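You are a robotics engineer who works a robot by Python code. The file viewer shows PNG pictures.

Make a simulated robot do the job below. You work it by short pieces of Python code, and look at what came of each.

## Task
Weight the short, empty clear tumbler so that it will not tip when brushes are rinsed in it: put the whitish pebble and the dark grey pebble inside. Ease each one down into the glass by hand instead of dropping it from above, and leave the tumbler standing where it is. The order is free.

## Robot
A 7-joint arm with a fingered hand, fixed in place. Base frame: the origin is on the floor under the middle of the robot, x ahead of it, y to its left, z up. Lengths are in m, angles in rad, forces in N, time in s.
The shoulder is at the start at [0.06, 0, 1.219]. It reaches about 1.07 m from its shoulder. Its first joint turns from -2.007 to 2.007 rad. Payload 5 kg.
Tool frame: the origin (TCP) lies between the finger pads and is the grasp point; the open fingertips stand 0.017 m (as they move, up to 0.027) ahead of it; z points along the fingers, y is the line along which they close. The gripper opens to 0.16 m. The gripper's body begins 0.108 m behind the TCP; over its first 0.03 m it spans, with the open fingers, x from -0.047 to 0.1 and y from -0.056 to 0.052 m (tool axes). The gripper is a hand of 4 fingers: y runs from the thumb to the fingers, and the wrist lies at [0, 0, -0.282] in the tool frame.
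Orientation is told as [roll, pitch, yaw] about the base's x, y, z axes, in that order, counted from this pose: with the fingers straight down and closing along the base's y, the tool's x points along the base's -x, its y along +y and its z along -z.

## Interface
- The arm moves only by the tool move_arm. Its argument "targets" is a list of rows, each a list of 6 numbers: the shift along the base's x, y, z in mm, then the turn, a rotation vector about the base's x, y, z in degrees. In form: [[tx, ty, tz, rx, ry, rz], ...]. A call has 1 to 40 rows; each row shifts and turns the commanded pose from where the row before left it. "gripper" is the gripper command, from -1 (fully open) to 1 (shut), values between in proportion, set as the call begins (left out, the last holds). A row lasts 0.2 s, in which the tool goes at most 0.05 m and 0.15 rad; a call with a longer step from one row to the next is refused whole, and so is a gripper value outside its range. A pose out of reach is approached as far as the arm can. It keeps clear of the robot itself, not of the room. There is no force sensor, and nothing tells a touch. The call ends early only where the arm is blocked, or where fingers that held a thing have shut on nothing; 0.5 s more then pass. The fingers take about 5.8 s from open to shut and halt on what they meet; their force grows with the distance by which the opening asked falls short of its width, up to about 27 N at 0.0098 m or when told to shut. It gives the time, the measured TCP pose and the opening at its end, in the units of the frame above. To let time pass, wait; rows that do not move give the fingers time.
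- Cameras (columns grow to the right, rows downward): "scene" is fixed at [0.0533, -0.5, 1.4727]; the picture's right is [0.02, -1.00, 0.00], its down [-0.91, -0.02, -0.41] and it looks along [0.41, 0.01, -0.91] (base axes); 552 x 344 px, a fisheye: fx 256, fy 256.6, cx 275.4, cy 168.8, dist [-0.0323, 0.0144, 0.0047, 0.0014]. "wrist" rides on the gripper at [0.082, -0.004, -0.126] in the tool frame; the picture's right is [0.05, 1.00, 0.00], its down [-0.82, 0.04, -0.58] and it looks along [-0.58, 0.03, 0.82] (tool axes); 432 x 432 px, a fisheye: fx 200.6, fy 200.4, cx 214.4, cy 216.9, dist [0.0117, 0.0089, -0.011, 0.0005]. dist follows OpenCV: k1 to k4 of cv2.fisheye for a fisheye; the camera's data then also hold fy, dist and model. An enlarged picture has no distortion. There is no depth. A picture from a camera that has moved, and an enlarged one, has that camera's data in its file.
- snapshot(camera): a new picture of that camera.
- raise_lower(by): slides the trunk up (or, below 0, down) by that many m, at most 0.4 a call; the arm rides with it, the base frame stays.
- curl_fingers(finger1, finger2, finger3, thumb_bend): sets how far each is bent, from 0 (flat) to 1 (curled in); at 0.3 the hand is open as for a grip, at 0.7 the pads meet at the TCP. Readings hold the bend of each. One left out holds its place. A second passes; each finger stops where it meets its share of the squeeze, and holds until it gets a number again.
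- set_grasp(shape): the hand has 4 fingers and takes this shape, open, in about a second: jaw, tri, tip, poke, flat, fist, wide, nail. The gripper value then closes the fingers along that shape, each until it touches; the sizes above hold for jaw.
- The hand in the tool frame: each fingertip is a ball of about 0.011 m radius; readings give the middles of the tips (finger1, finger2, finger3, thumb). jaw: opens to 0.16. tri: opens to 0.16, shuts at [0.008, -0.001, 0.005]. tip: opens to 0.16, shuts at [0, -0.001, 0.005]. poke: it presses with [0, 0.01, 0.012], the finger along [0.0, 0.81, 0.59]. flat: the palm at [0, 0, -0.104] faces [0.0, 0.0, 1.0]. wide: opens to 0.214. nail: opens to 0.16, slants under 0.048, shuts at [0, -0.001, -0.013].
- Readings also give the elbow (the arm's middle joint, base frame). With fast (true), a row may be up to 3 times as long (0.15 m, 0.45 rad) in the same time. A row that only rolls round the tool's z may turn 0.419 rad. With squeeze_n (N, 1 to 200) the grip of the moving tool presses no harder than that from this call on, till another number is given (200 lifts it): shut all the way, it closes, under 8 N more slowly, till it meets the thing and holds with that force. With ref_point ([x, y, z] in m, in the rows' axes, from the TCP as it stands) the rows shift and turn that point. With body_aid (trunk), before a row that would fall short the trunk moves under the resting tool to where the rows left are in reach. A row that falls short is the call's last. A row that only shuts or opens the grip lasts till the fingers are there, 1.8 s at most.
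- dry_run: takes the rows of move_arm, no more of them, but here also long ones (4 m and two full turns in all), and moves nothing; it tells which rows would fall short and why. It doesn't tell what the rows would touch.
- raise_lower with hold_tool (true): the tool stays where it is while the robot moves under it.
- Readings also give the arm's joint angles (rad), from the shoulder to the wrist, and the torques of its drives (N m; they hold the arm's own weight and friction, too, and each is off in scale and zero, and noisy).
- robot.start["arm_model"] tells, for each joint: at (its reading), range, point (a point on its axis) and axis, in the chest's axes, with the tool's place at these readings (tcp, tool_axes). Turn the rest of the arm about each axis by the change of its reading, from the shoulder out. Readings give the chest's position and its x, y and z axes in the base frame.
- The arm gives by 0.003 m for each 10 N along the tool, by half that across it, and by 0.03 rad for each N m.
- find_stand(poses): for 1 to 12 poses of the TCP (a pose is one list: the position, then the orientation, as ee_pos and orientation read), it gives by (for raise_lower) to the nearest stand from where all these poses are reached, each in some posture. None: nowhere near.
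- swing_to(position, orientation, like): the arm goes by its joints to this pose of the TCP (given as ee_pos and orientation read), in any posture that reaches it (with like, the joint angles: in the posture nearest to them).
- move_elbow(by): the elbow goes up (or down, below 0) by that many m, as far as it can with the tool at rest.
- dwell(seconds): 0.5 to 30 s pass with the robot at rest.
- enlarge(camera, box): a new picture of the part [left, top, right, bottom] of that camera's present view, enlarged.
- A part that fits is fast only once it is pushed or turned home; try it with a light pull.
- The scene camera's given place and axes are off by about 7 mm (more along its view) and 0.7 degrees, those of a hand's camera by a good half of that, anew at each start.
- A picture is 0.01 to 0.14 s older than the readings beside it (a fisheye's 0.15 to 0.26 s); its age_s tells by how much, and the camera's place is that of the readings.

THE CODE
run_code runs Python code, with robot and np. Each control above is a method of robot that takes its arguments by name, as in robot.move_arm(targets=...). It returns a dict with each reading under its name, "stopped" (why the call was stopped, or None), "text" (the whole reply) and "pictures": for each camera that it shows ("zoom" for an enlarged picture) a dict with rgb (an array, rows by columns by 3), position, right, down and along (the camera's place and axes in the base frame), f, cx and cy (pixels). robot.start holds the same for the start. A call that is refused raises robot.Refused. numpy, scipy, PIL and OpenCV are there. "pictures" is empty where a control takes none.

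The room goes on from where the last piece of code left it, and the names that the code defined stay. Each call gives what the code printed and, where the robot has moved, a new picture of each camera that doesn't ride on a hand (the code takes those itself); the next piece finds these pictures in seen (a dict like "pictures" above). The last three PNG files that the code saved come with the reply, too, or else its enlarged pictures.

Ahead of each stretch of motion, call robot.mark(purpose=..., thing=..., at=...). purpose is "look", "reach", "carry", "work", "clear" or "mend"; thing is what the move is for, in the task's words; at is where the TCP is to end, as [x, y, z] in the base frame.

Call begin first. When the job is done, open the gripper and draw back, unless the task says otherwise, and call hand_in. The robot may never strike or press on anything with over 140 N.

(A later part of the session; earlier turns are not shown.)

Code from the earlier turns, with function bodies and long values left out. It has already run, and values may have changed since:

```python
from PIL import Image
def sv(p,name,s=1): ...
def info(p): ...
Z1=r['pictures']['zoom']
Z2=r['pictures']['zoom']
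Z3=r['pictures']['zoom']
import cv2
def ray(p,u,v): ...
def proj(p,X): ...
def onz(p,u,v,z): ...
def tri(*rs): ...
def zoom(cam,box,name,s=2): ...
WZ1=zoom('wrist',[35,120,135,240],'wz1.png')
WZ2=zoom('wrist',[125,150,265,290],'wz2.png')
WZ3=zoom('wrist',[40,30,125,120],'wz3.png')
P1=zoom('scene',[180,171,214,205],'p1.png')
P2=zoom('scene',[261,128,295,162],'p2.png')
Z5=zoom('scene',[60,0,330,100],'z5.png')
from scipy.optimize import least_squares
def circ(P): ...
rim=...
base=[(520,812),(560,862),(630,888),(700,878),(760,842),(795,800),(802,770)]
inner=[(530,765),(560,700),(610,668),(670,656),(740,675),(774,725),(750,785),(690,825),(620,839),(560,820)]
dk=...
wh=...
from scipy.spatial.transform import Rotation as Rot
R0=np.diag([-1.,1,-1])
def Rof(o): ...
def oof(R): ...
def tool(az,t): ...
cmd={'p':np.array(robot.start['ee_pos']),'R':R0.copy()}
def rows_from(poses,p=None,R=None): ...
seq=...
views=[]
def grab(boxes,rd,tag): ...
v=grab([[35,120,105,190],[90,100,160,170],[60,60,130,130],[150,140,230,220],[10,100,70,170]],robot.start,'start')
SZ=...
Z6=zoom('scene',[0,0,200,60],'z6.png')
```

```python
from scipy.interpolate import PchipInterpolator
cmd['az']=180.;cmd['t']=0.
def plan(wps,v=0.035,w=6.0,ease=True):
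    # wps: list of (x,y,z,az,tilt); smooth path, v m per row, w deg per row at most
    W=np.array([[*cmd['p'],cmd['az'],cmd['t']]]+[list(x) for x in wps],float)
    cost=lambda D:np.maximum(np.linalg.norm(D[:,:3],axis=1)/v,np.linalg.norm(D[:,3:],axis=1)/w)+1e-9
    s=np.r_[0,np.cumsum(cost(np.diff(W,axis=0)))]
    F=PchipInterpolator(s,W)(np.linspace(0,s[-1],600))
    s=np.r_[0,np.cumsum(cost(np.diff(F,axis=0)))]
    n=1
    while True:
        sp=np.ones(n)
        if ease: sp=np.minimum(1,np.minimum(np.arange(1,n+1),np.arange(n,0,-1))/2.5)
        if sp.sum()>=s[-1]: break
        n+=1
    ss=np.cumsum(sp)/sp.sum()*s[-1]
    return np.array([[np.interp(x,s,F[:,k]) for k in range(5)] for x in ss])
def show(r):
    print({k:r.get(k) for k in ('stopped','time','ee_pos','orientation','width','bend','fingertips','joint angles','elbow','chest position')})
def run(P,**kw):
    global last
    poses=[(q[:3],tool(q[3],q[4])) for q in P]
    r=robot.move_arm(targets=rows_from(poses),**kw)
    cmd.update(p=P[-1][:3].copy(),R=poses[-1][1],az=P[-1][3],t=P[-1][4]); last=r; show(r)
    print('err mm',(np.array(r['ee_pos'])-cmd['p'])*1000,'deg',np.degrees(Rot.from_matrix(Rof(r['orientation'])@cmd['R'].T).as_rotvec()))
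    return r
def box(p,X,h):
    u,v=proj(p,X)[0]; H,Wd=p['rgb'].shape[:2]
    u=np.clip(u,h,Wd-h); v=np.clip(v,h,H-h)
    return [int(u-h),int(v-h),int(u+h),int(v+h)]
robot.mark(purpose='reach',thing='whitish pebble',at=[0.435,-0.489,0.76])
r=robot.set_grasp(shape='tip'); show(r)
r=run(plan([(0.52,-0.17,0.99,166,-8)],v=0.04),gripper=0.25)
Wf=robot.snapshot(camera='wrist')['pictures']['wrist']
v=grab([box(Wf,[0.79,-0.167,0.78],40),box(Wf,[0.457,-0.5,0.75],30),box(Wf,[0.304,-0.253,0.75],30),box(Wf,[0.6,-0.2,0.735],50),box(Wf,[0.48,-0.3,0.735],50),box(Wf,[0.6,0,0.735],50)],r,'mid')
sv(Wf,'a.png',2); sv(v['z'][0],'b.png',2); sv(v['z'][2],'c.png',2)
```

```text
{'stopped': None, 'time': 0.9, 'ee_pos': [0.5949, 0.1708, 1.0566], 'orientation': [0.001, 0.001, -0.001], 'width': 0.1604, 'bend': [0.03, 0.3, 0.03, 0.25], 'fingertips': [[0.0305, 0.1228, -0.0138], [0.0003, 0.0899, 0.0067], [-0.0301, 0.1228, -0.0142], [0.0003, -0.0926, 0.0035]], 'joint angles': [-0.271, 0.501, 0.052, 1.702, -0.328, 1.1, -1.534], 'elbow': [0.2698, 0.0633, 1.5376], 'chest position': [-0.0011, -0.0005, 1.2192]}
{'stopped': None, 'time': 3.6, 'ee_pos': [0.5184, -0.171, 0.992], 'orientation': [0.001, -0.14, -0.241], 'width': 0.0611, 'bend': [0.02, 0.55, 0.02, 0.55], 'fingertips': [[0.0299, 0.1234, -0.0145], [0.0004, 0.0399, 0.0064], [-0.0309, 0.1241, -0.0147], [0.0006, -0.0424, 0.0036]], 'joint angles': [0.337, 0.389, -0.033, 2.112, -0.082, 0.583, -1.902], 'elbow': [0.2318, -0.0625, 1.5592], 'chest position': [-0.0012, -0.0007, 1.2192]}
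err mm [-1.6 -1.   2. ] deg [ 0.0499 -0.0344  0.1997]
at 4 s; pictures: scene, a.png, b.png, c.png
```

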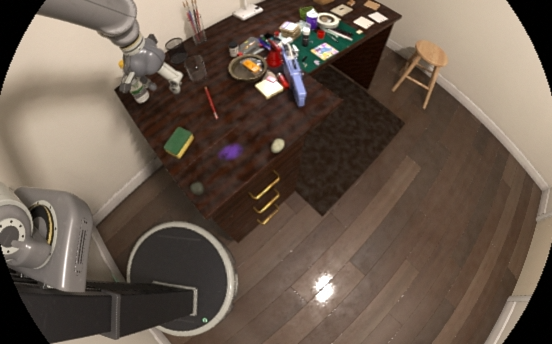

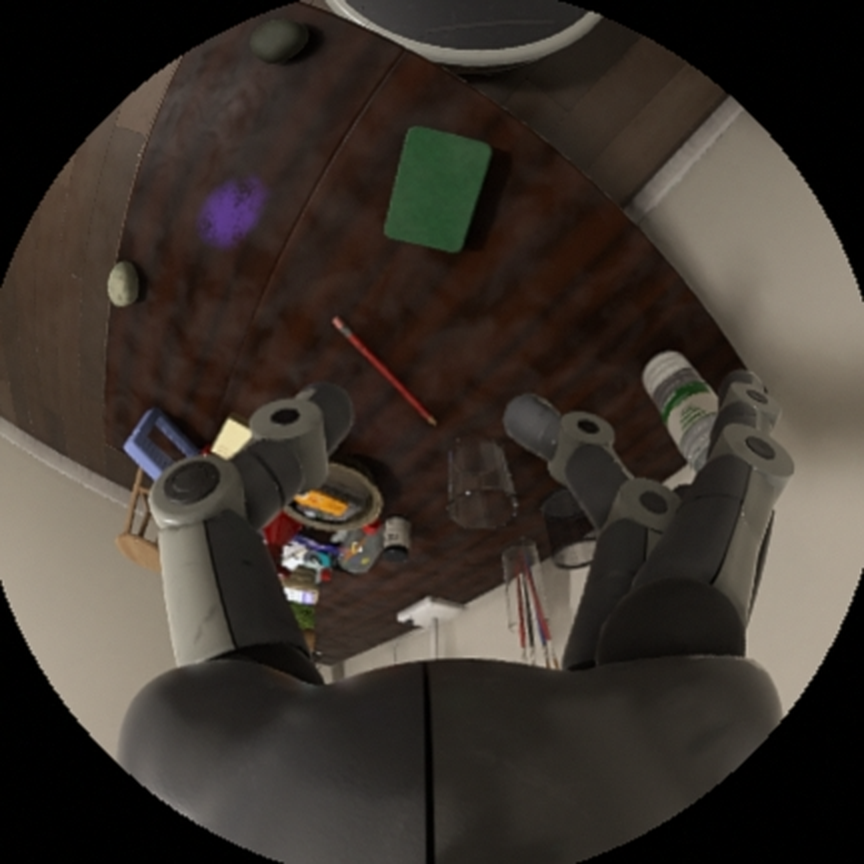

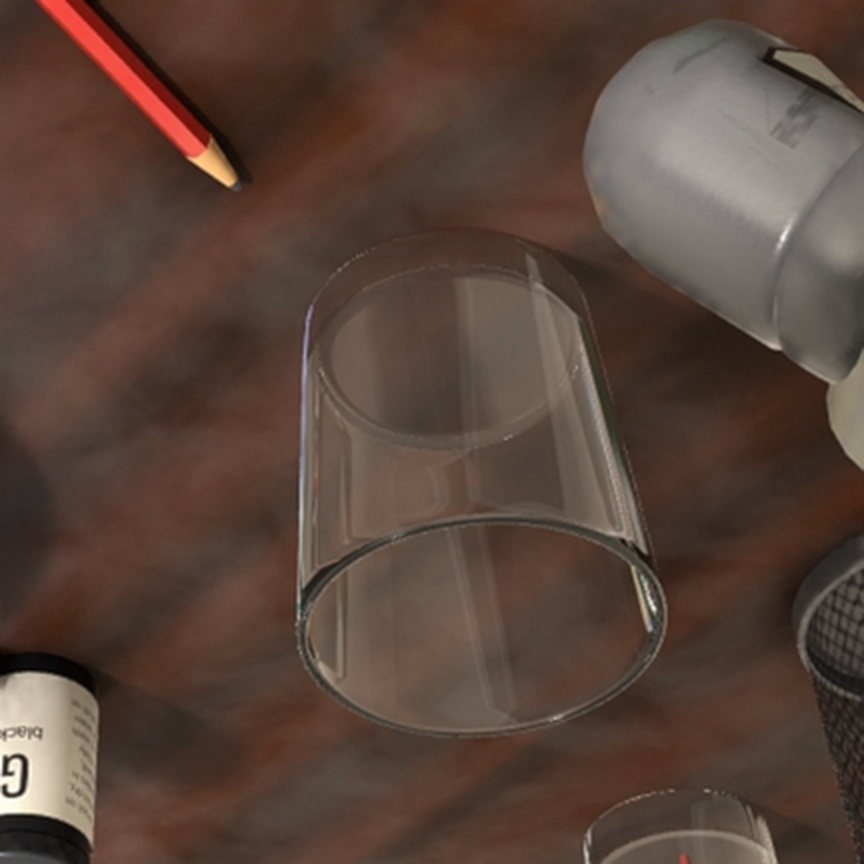

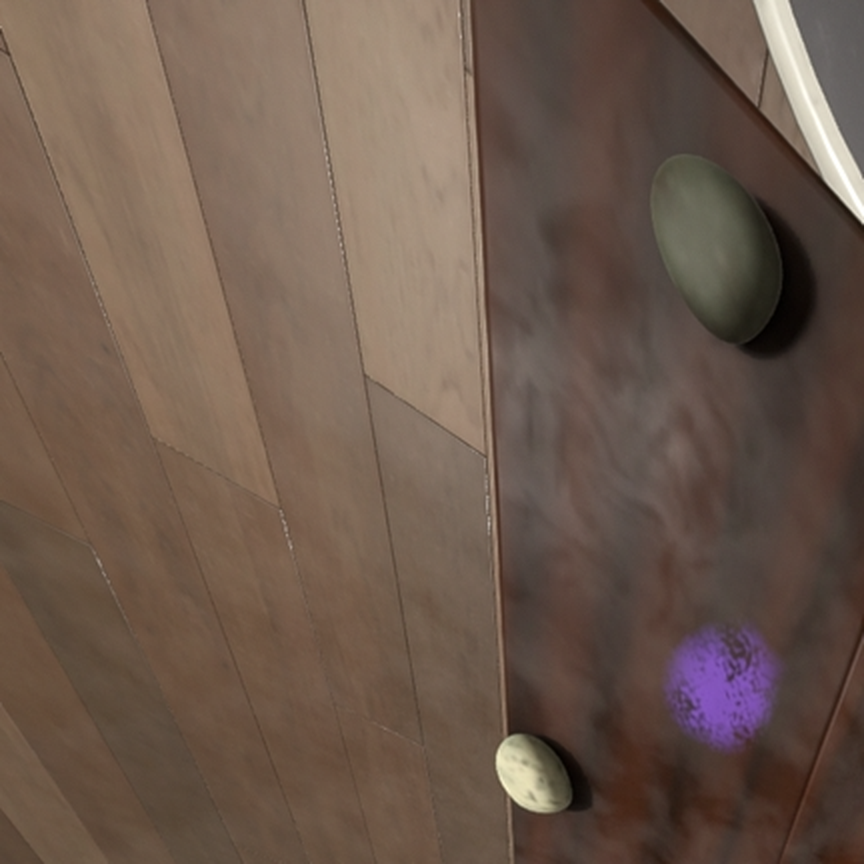

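```python
def totool(p,rd):
    R=Rof(rd['orientation']);q=dict(p)
    q['position']=R.T@(p['position']-np.array(rd['ee_pos']))
    for k in('right','down','along'): q[k]=R.T@p[k]
    return q
for vv in views: print({k:x for k,x in totool(vv['full'],vv['rd']).items() if k in('position','right','down','along')})
F1=zoom('wrist',[70,170,190,290],'f1.png');F2=zoom('wrist',[240,175,350,285],'f2.png')
H1=zoom('scene',[110,25,200,115],'h1.png')
T=totool(Wf,r); print(proj(T,np.array(r['fingertips']))*2)
print(proj(totool(F1,r),np.array(r['fingertips']))*2,proj(totool(F2,r),np.array(r['fingertips']))*2)
TZ=views[1]['z'][0]
rim2=[(295,630),(312,578),(360,545),(420,524),(490,517),(570,524),(635,552),(666,610),(645,670),(590,711),(530,732),(470,738),(390,726),(320,685)]
base2=[(306,312),(330,272),(380,241),(450,228),(520,238),(570,270),(590,305)]
for z in (0.73,0.735,0.74): print('base',z,circ([onz(TZ,u/2,v/2,z) for u,v in base2]))
for z in (0.82,0.825,0.83): print('rim',z,circ([onz(TZ,u/2,v/2,z) for u,v in rim2]))
```

```text
{'position': array([ 0.0842, -0.0033, -0.1241]), 'right': array([0.0526, 0.9985, 0.002 ]), 'down': array([-0.8144,  0.0441, -0.5786]), 'along': array([-0.5778,  0.029 ,  0.8157])}
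{'position': array([ 0.0823, -0.0026, -0.1231]), 'right': array([ 0.0534,  0.9985, -0.002 ]), 'down': array([-0.8164,  0.0425, -0.576 ]), 'along': array([-0.5751,  0.0325,  0.8175])}
[[745.3509 396.7622]
 [525.2336 418.7935]
 [688.7248 510.2222]
 [312.9346 413.0632]]
[[2079.638   208.9537]
 [1262.4146  294.3939]
 [1823.1986  579.0762]
 [ 674.3661  278.0714]] [[1064.6119  185.0769]
 [ 142.5235  281.4807]
 [ 775.2666  602.693 ]
 [-520.9825  263.0637]]
base 0.73 (array([ 0.8123, -0.1592,  0.0376]), np.float64(0.00035110233561917725))
base 0.735 (array([ 0.807 , -0.1591,  0.0371]), np.float64(0.0003463882872904375))
base 0.74 (array([ 0.8018, -0.159 ,  0.0366]), np.float64(0.000341674238597843))
rim 0.82 (array([ 0.8186, -0.1595,  0.0429]), np.float64(0.0014367240100712636))
rim 0.825 (array([ 0.8115, -0.1593,  0.0422]), np.float64(0.001411286262540487))
rim 0.83 (array([ 0.8045, -0.1592,  0.0414]), np.float64(0.001385848514924945))
at 4 s; pictures: f1.png, f2.png, h1.png
```

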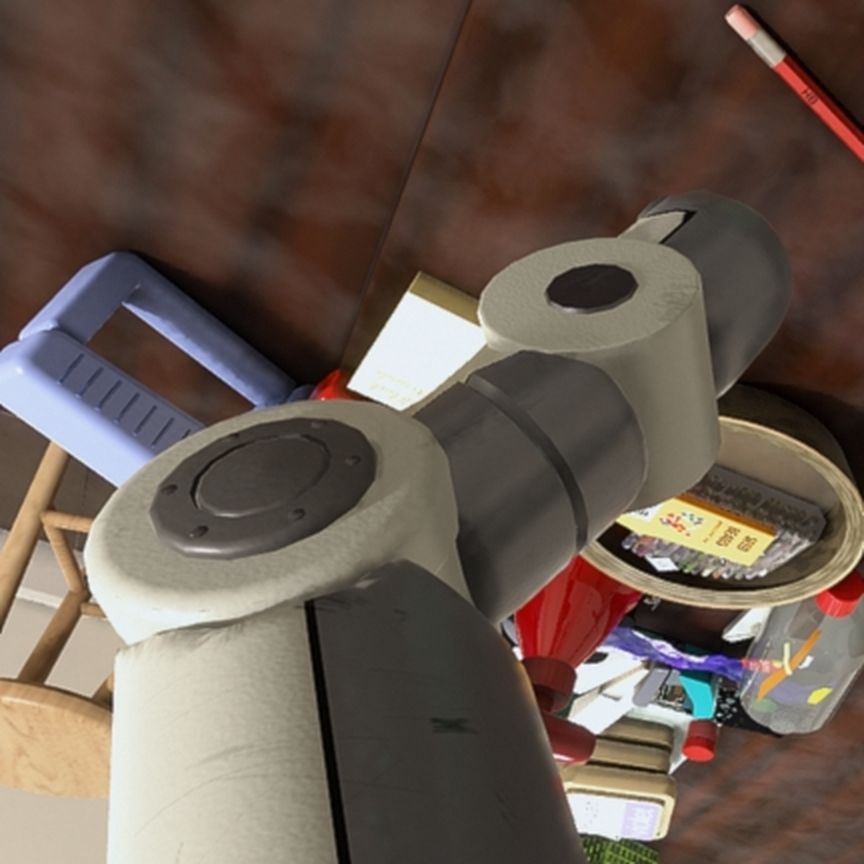

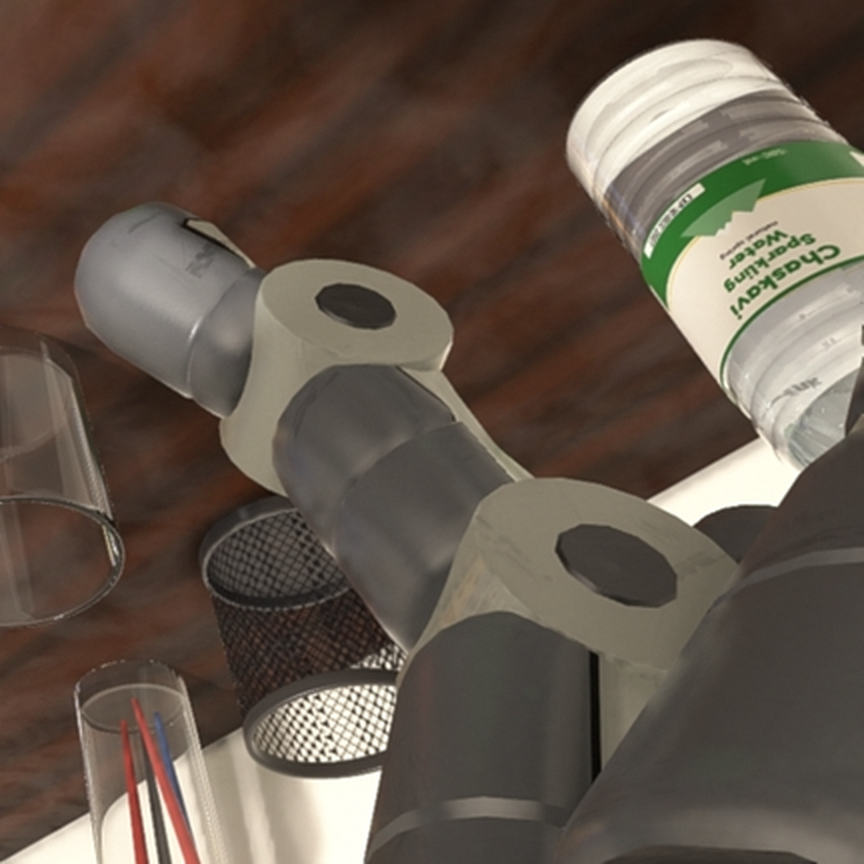

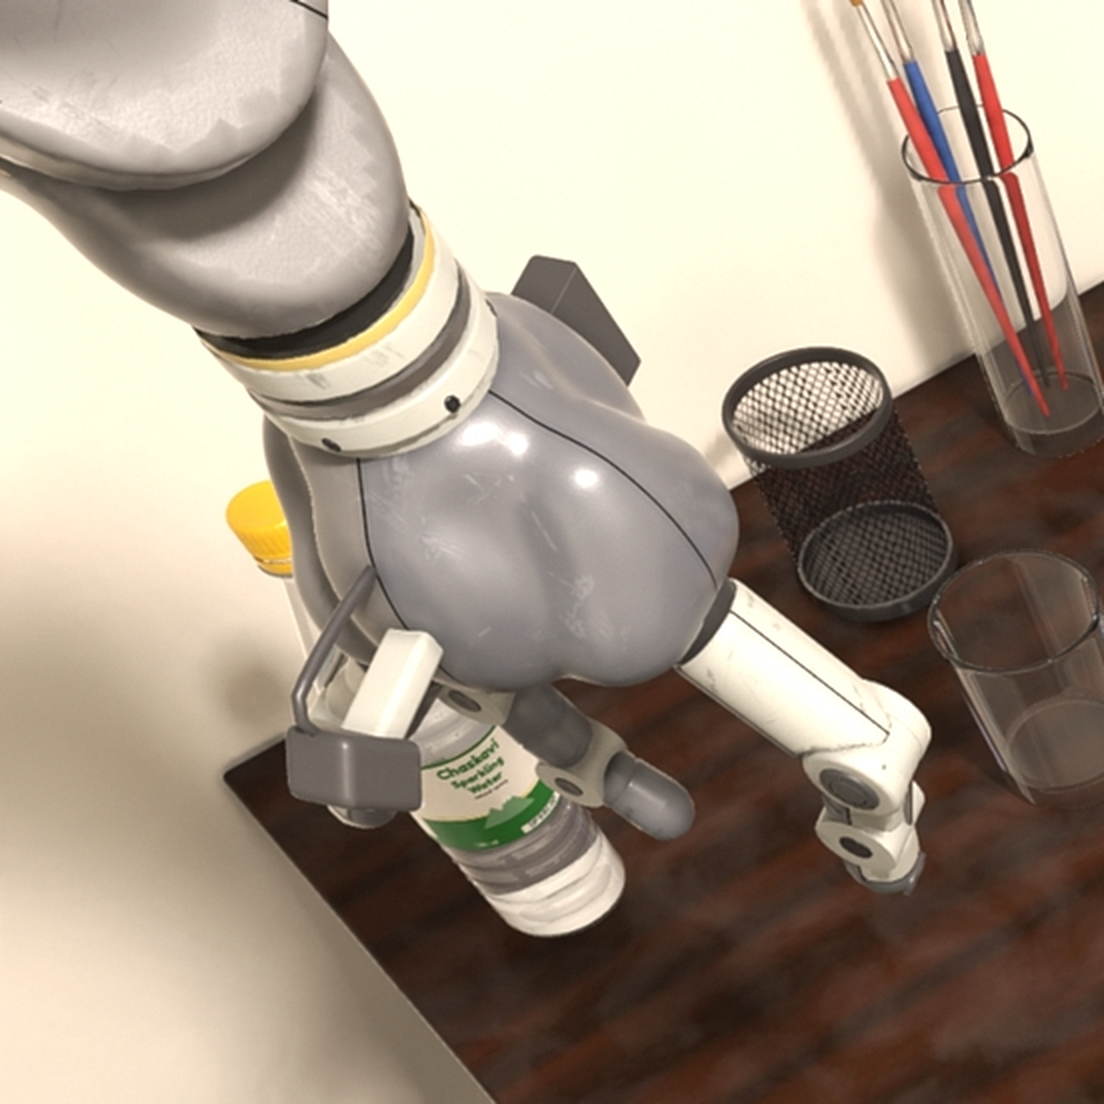

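```python
def onx(p,u,v,x):
    o,d=ray(p,u,v); return o+d*(x-o[0])/d[0]
a=totool(F1,r);b=totool(F2,r)
print('thumb',onx(a,710/2,280/2,0),onx(a,592/2,287/2,0.012),onx(a,262/2,480/2,0.015))
print('finger',onx(b,155/2,282/2,0),onx(b,355/2,305/2,0.012),onx(b,617/2,563/2,0.013))
from scipy import ndimage as ndi
GX=np.arange(0.18,0.95,0.001);GY=np.arange(-0.65,0.2,0.001)
def rect(ims,z):
    XX,YY=np.meshgrid(GX,GY,indexing='ij');P=np.c_[XX.ravel(),YY.ravel(),np.full(XX.size,z)]
    out=np.zeros(XX.shape,np.float32);best=np.zeros(XX.shape)
    for p in ims:
        uv=proj(p,P).astype(np.float32);H,W=p['rgb'].shape[:2]
        ok=((P-p['position'])@p['along']>0.01)&(uv[:,0]>2)&(uv[:,0]<W-3)&(uv[:,1]>2)&(uv[:,1]<H-3)
        ok=ok.reshape(XX.shape)
        c=cv2.remap(cv2.GaussianBlur(p['rgb'].astype(np.float32),(0,0),0.8),uv[:,0].reshape(XX.shape),uv[:,1].reshape(XX.shape),cv2.INTER_LINEAR)
        g=np.log(c[...,1]+8)
        m=ok.astype(np.float32); G=lambda a,s:cv2.GaussianBlur(a,(0,0),s)
        h=G(g*m,1.2)/(G(m,1.2)+1e-6)-G(g*m,9)/(G(m,9)+1e-6)
        use=ok&(p['f']>best); out[use]=np.clip(h[use],-.3,.3);best[use]=p['f']
    desk=(XX+YY>-0.06)&(XX-YY>0.52)&(XX+YY<1.0)&~((XX>0.62)&(YY<-0.33))
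    return out,(best>0)&desk
def match(A,B,h=22,s=28,step=20,thr=0.8):
    (a,ma),(b,mb)=A,B;M=[]
    for i in range(h+s,a.shape[0]-h-s,step):
        for j in range(h+s,a.shape[1]-h-s,step):
            if not ma[i-h:i+h+1,j-h:j+h+1].all() or not mb[i,j]: continue
            t=a[i-h:i+h+1,j-h:j+h+1]
            if (np.abs(t)>0.29).mean()>0.02: continue
            c=cv2.matchTemplate(b[i-h-s:i+h+s+1,j-h-s:j+h+s+1],t,cv2.TM_CCOEFF_NORMED)
            k=np.unravel_index(c.argmax(),c.shape)
            if c[k]<thr or min(k)==0 or max(k)==2*s: continue
            w=c[k[0]-1:k[0]+2,k[1]-1:k[1]+2]
            g=np.array([w[2,1]-w[0,1],w[1,2]-w[1,0]])/2; xy=(w[2,2]+w[0,0]-w[0,2]-w[2,0])/4
            Hs=np.array([[w[2,1]+w[0,1]-2*w[1,1],xy],[xy,w[1,2]+w[1,0]-2*w[1,1]]])
            d=-np.linalg.solve(Hs,g)
            if np.abs(d).max()>1.5: continue
            M.append((GX[i],GY[j],GX[i]+(k[0]+d[0]-s)*.001,GY[j]+(k[1]+d[1]-s)*.001))
    return np.array(M).reshape(-1,4)
def axes(p): return np.c_[p['right'],p['down'],p['along']]
def corr(p,q):
    A=axes(p);o=dict(p);o['position']=p['position']+A@q[:3];B=A@Rot.from_rotvec(q[3:6]).as_matrix()
    o['right'],o['down'],o['along']=B.T;return o
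cal={'x':np.r_[0.738,np.zeros(12)]}
def qof(x,i): return x[1:7] if i==0 else x[7:13]+(x[13+6*(i-1):19+6*(i-1)] if len(x)>=19+6*(i-1) else 0)
def CS(p): return corr(p,qof(cal['x'],0))
def CW(p,i=99): return corr(p,qof(cal['x'],i+1))
def BA(extra=None):
    x0=np.r_[cal['x'],np.zeros(13+6*len(views)-len(cal['x']))];z=x0[0]
    sets=[SZ+[P1,P2]]+[v['z'] for v in views]
    cs=[[corr(p,qof(x0,i)) for p in s] for i,s in enumerate(sets)]
    Rs=[rect(s,z) for s in cs];obs=[]
    for i in range(len(sets)):
        for j in range(i+1,len(sets)):
            M=match(Rs[i],Rs[j])
            if len(M)<3: continue
            zz=np.full((len(M),1),z)
            obs.append((i,j,(np.c_[M[:,:2],zz]-cs[i][0]['position'])@axes(cs[i][0]),(np.c_[M[:,2:],zz]-cs[j][0]['position'])@axes(cs[j][0])))
    def hit(x,i,d):
        c=corr(sets[i][0],qof(x,i));D=d@axes(c).T;return (c['position']+D*((x[0]-c['position'][2])/D[:,2])[:,None])[:,:2]
    sig=np.r_[[.007]*3,[.012]*3,[.004]*3,[.007]*3,([.0006]*3+[.0015]*3)*len(views)]
    def f(x):
        e=np.concatenate([(hit(x,i,a)-hit(x,j,b)).ravel()/0.0008 for i,j,a,b in obs])
        e=np.sign(e)*np.sqrt(2*np.log1p(e*e/2))
        return np.r_[e,x[1:]/sig,extra(x) if extra else []]
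    s=least_squares(f,x0,x_scale=0.003);cal['x']=s.x
    for i,j,a,b in obs: print(i,j,len(a),'med mm',round(float(np.median(np.linalg.norm(hit(s.x,i,a)-hit(s.x,j,b),axis=1))*1000),2))
    sd=np.sqrt(np.diag(np.linalg.inv(s.jac.T@s.jac)))
    print('z',s.x[0],sd[0]);print(s.x[1:].reshape(-1,6));print(sd[1:13]);return Rs
Rs=BA();Rs=BA()
Image.fromarray(np.hstack([((a*m)*400+128).clip(0,255).astype(np.uint8)[::-1,::-1] for a,m in Rs])).resize((1700,513)).save('r.png')
```

```text
thumb [ 0.     -0.0377  0.0044] [ 0.012  -0.0457 -0.0168] [ 0.015  -0.0623 -0.0537]
finger [0.     0.0417 0.007 ] [ 0.012   0.0563 -0.0148] [ 0.013   0.0642 -0.053 ]
0 1 226 med mm 0.35
0 2 205 med mm 0.35
1 2 205 med mm 0.32
z 0.7447398741173137 0.0036111712474504246
[[ 0.0015 -0.0039 -0.0014  0.0038 -0.0098 -0.0037]
 [ 0.     -0.0028 -0.0014 -0.0004  0.0002  0.0004]
 [-0.0003 -0.0001  0.0001 -0.0001  0.0005 -0.0007]
 [ 0.0003  0.     -0.0002  0.0001 -0.0005  0.0007]]
[0.0034 0.0031 0.0037 0.001  0.0017 0.003  0.0033 0.0031 0.0032 0.0013
 0.0023 0.0027]
0 1 225 med mm 0.33
0 2 205 med mm 0.3
1 2 199 med mm 0.32
z 0.7443000031621751 0.003610556840040205
[[ 0.0012 -0.004  -0.0017  0.0037 -0.0091 -0.0038]
 [ 0.0001 -0.0026 -0.0009  0.      0.0001  0.0003]
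 [-0.0003 -0.0002  0.0002 -0.0003  0.0005 -0.0007]
 [ 0.0003  0.0001 -0.0002  0.0003 -0.0005  0.0007]]
[0.0034 0.0031 0.0037 0.0009 0.0017 0.003  0.0033 0.0031 0.0032 0.0013
 0.0023 0.0027]
at 4 s; pictures: r.png
```

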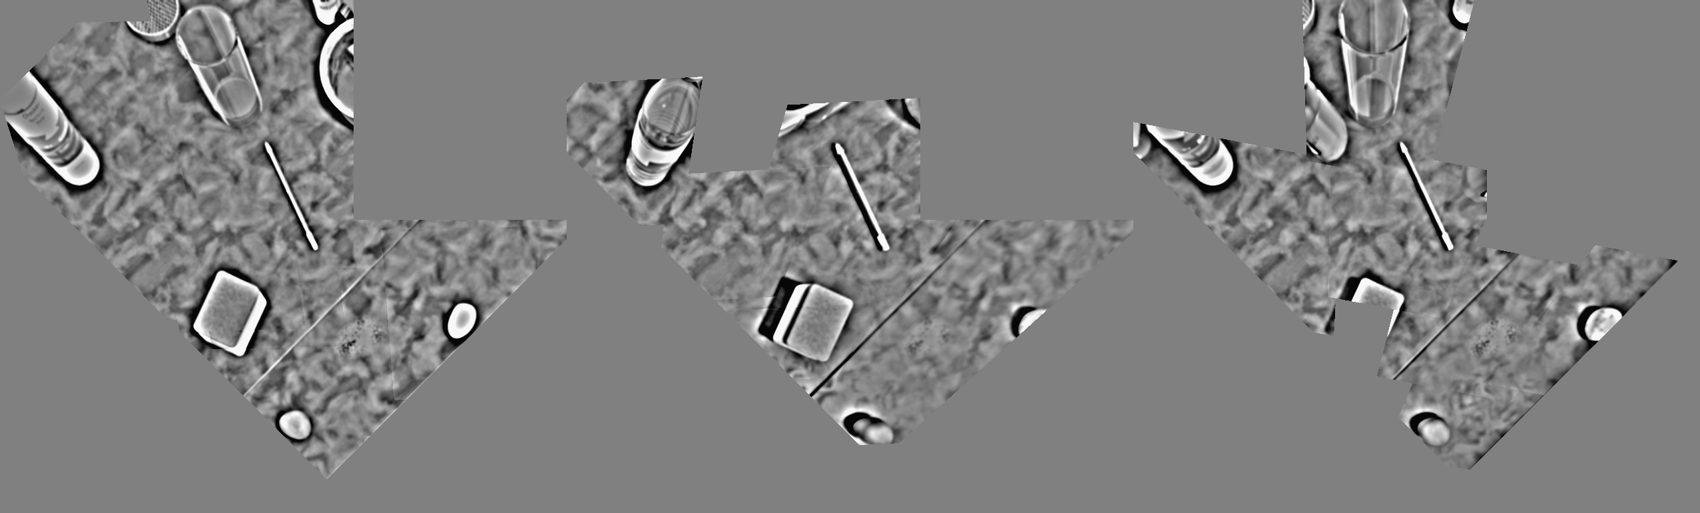

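```python
zt=cal['x'][0]
for n,p,pts in (('dk',P1,dk),('wh',P2,wh)):
    P=np.array([onz(CS(p),u/2,v/2,zt+0.014) for u,v in pts]); print(n,cv2.fitEllipse((P[:,:2]*1000).astype(np.float32)))
print('base',circ([onz(CS(Z3),u/2,v/2,zt) for u,v in base]),circ([onz(CW(TZ,1),u/2,v/2,zt) for u,v in base2]))
inner2=[(322,360),(345,310),(400,282),(460,275),(530,290),(575,335),(570,385),(510,437),(450,449),(380,437),(338,403)]
for z in (0.752,0.756,0.76): print('in',z,circ([onz(CS(Z3),u/2,v/2,z) for u,v in inner]),circ([onz(CW(TZ,1),u/2,v/2,z) for u,v in inner2]))
for z in (0.83,0.835,0.84): print('rim',z,circ([onz(CS(Z3),u/2,v/2,z) for u,v in rim]),circ([onz(CW(TZ,1),u/2,v/2,z) for u,v in rim2]))
def dry(w): print(robot.dry_run(targets=rows_from([(np.array(q[:3]),tool(q[3],q[4])) for q in w]))['text'])
dry([(0.49,-0.29,0.95,100,10),(0.46,-0.4,0.9,35,30),(0.43,-0.48,0.83,-27,55),(0.435,-0.485,0.76,-27,55),(0.44,-0.48,0.8,-27,55),(0.62,-0.3,0.88,-70,15),(0.795,-0.16,0.91,-100,-30),(0.795,-0.16,0.84,-100,-30),(0.795,-0.16,0.9,-100,-30),(0.55,-0.2,0.9,-100,10),(0.31,-0.23,0.83,-100,55),(0.31,-0.23,0.76,-100,55),(0.55,-0.2,0.9,-100,10),(0.795,-0.16,0.91,-100,-30)])
sv(views[1]['z'][1],'b.png',2)
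D1=zoom('wrist',[122,6,158,38],'c.png');print(info(D1))
```

```text
dk ((306.7464904785156, -248.2313995361328), (41.05152130126953, 48.796783447265625), 153.8542022705078)
wh ((460.5391540527344, -493.1435546875), (38.00163269042969, 56.307029724121094), 63.984718322753906)
base (array([ 0.7923, -0.1589,  0.0345]), np.float64(0.0006576907602002524)) (array([ 0.7938, -0.1583,  0.0361]), np.float64(0.0003398083671183466))
in 0.752 (array([ 0.7952, -0.1584,  0.0295]), np.float64(0.0008899115339952544)) (array([ 0.7973, -0.1582,  0.0317]), np.float64(0.0013172802374043016))
in 0.756 (array([ 0.7912, -0.1603,  0.0293]), np.float64(0.0008849943317229755)) (array([ 0.7929, -0.1581,  0.0313]), np.float64(0.0013022049687670609))
in 0.76 (array([ 0.7871, -0.1622,  0.0292]), np.float64(0.0008800771295748057)) (array([ 0.7886, -0.158 ,  0.031 ]), np.float64(0.0012871297001506646))
rim 0.83 (array([ 0.7977, -0.1565,  0.0406]), np.float64(0.0011414763696805594)) (array([ 0.8006, -0.1586,  0.0413]), np.float64(0.0013931449467981388))
rim 0.835 (array([ 0.7919, -0.1592,  0.0403]), np.float64(0.0011326402776932962)) (array([ 0.7936, -0.1584,  0.0405]), np.float64(0.0013674904733530086))
rim 0.84 (array([ 0.7862, -0.1618,  0.0399]), np.float64(0.0011238041858084302)) (array([ 0.7866, -0.1582,  0.0398]), np.float64(0.001341835999814106))
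every row is in reach
fingertips at the last pose, as now bent (base frame): [[0.666, -0.171, 0.908], [0.755, -0.15, 0.905], [0.675, -0.12, 0.938], [0.837, -0.165, 0.907]]
{'position': array([ 0.4219, -0.1501,  1.1024]), 'right': array([ 0.1866,  0.9824, -0.0045]), 'down': array([ 0.717 , -0.133 ,  0.6843]), 'along': array([ 0.6717, -0.1308, -0.7292]), 'f': 247.6, 'cx': 531.0, 'cy': 531.0, 'age_s': 0.212, 'rgb': (432, 432, 3)}
at 4 s; pictures: scene, b.png, c.png
```

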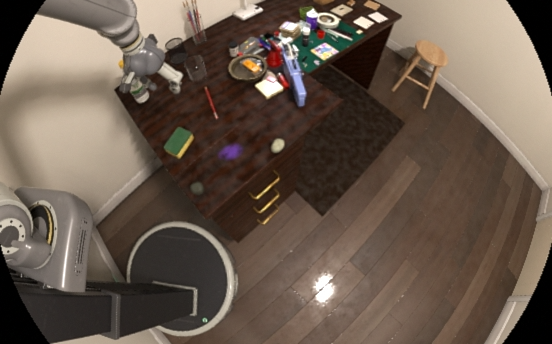

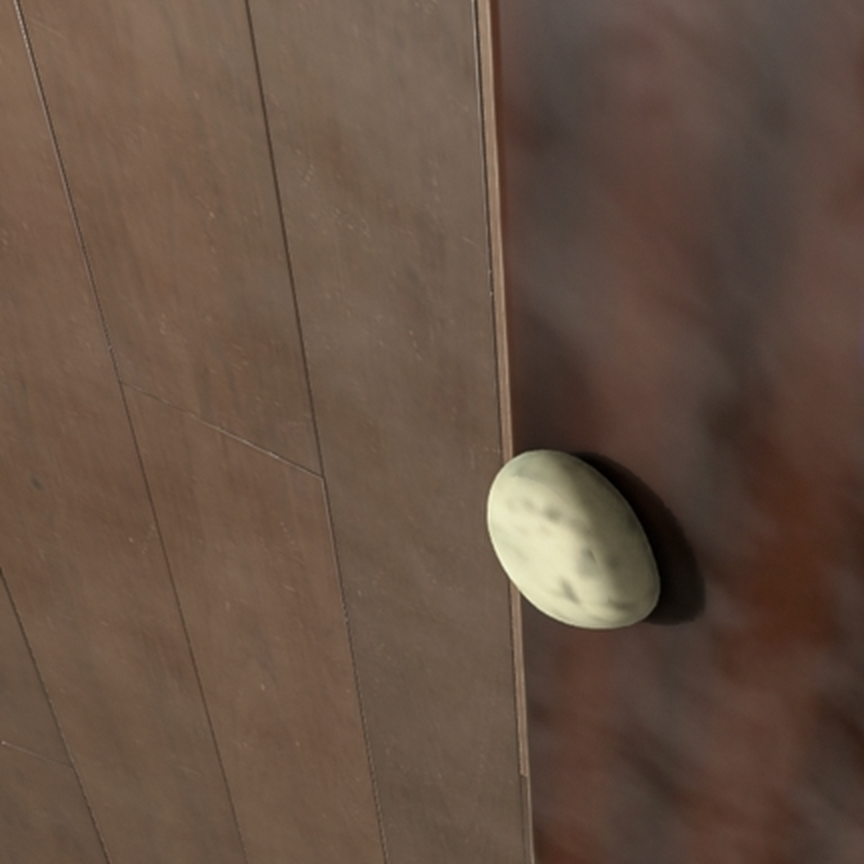

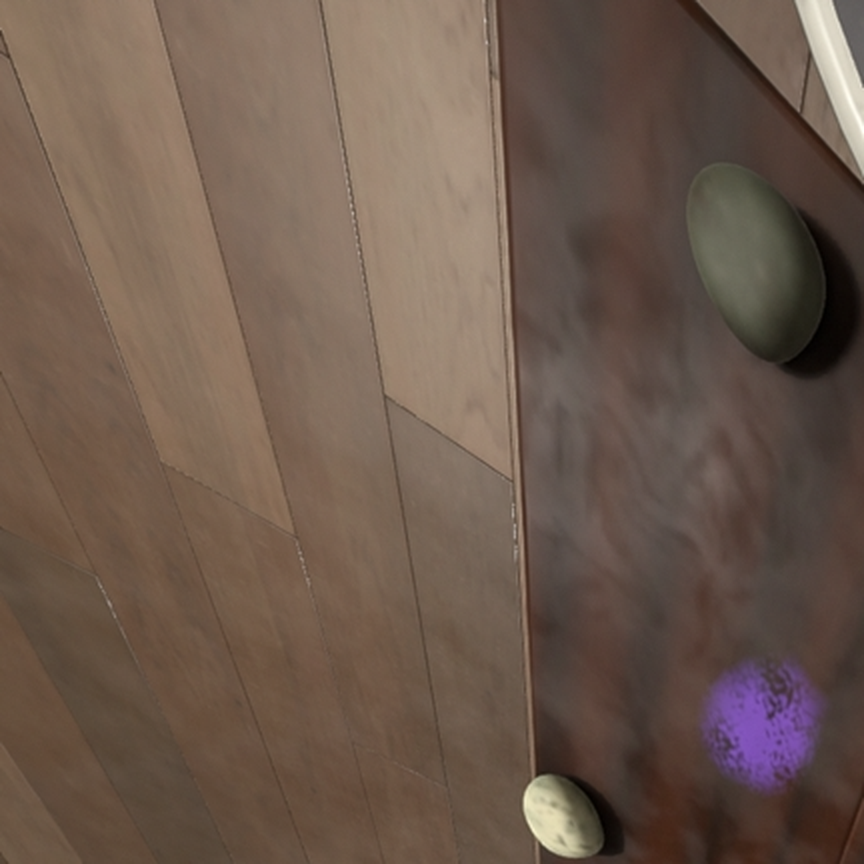

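```python
robot.mark(purpose='reach',thing='whitish pebble',at=[0.437,-0.481,0.76])
P=plan([(0.46,-0.37,0.90,55,27),(0.428,-0.477,0.80,-27,55)],v=0.04,w=8.3);print(len(P))
r=run(P,gripper=0.4)
Wf=robot.snapshot(camera='wrist')['pictures']['wrist']
v=grab([box(Wf,[0.46,-0.493,0.758],45),box(Wf,[0.44,-0.34,zt],50),box(Wf,[0.56,-0.4,zt],50),box(Wf,[0.56,-0.52,zt],50),box(Wf,[0.6,-0.25,zt],40),[140,130,290,280]],r,'preW')
sv(Wf,'a.png',2); sv(v['z'][0],'b.png',2); sv(v['z'][-1],'c.png',2)
```

```text
27
{'stopped': None, 'time': 9.5, 'ee_pos': [0.4264, -0.4781, 0.799], 'orientation': [0.0, 0.955, 2.674], 'width': 0.0494, 'bend': [0.02, 0.58, 0.02, 0.57], 'fingertips': [[0.0299, 0.1234, -0.0145], [0.0006, 0.0341, 0.0061], [-0.0309, 0.1241, -0.0147], [-0.0001, -0.0371, 0.0039]], 'joint angles': [1.058, 1.114, -0.105, 2.025, 2.129, 1.185, -1.803], 'elbow': [0.2352, -0.3213, 1.3544], 'chest position': [-0.0013, -0.0009, 1.2187]}
err mm [-1.6 -1.1 -1. ] deg [0.1278 0.252  0.2089]
at 9 s; pictures: scene, a.png, b.png, c.png
```

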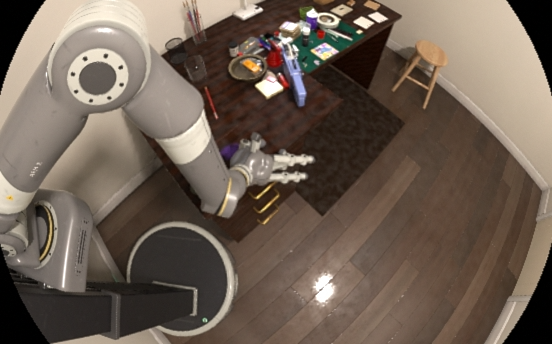

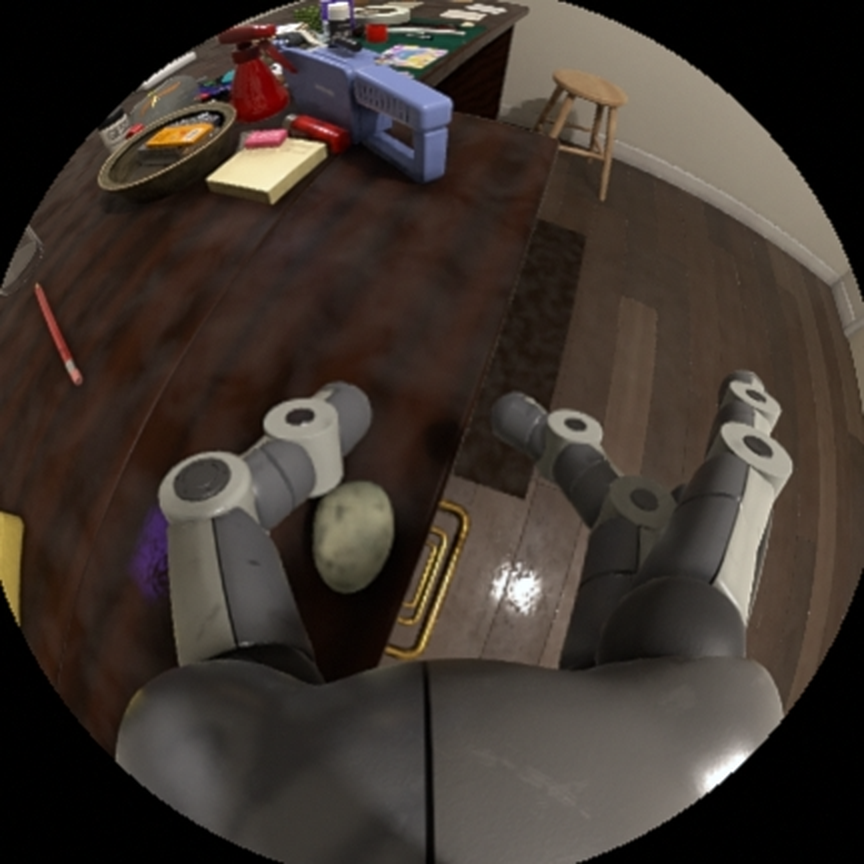

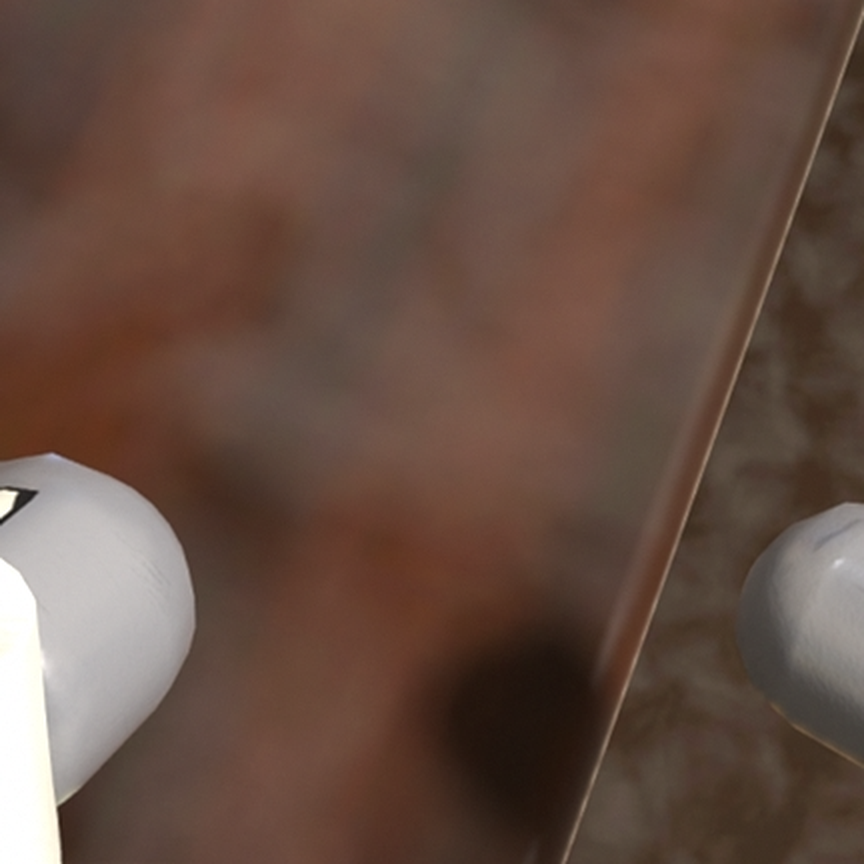

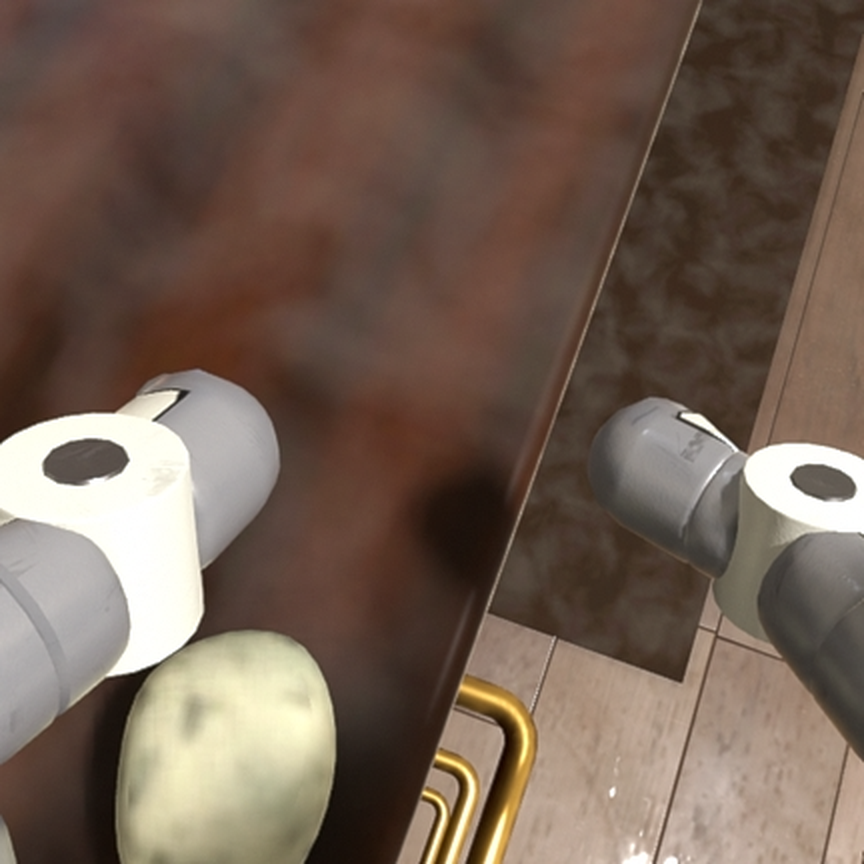

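```python
print(info(Wf)); print(onz(CW(Wf),176.5,268,zt+0.014))
PW=zoom('wrist',[136,228,216,308],'b.png')
views[2]['z'].append(PW)
Rs=BA()
print(onz(CW(Wf,2),176.5,268,cal['x'][0]+0.014))
Image.fromarray(np.hstack([((a*m)*400+128).clip(0,255).astype(np.uint8)[::-1,::-1] for a,m in (Rs[0],Rs[3])])).save('r.png')
H2=zoom('scene',[170,110,320,230],'h.png')
```

```text
{'position': array([ 0.3792, -0.4482,  0.9386]), 'right': array([-0.4252, -0.9041,  0.0423]), 'down': array([-0.8588,  0.3882, -0.3343]), 'along': array([ 0.2858, -0.1785, -0.9416]), 'f': 200.6, 'cx': 214.4, 'cy': 216.9, 'fy': 200.4, 'dist': array([ 0.0117,  0.0089, -0.011 ,  0.0005]), 'model': 'fisheye', 'age_s': 0.22, 'rgb': (432, 432, 3)}
[ 0.4061 -0.4315  0.7583]
0 1 227 med mm 0.34
0 2 203 med mm 0.29
0 3 105 med mm 0.43
1 2 200 med mm 0.32
1 3 61 med mm 0.39
2 3 36 med mm 0.4
z 0.7452776371880294 0.0030475552904586727
[[ 0.0015 -0.0033 -0.0034  0.0039 -0.0072 -0.0014]
 [-0.002  -0.002  -0.0015 -0.0012 -0.0014  0.0006]
 [-0.0004 -0.0001  0.0001  0.0001  0.0006  0.0008]
 [ 0.0004  0.     -0.0002  0.0007 -0.0009  0.0021]
 [-0.      0.      0.0001 -0.0008  0.0003 -0.003 ]]
[0.0013 0.001  0.0031 0.0009 0.001  0.0015 0.0007 0.0008 0.0031 0.001
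 0.0011 0.0016]
[ 0.4059 -0.4291  0.7593]
at 9 s; pictures: b.png, r.png, h.png
```

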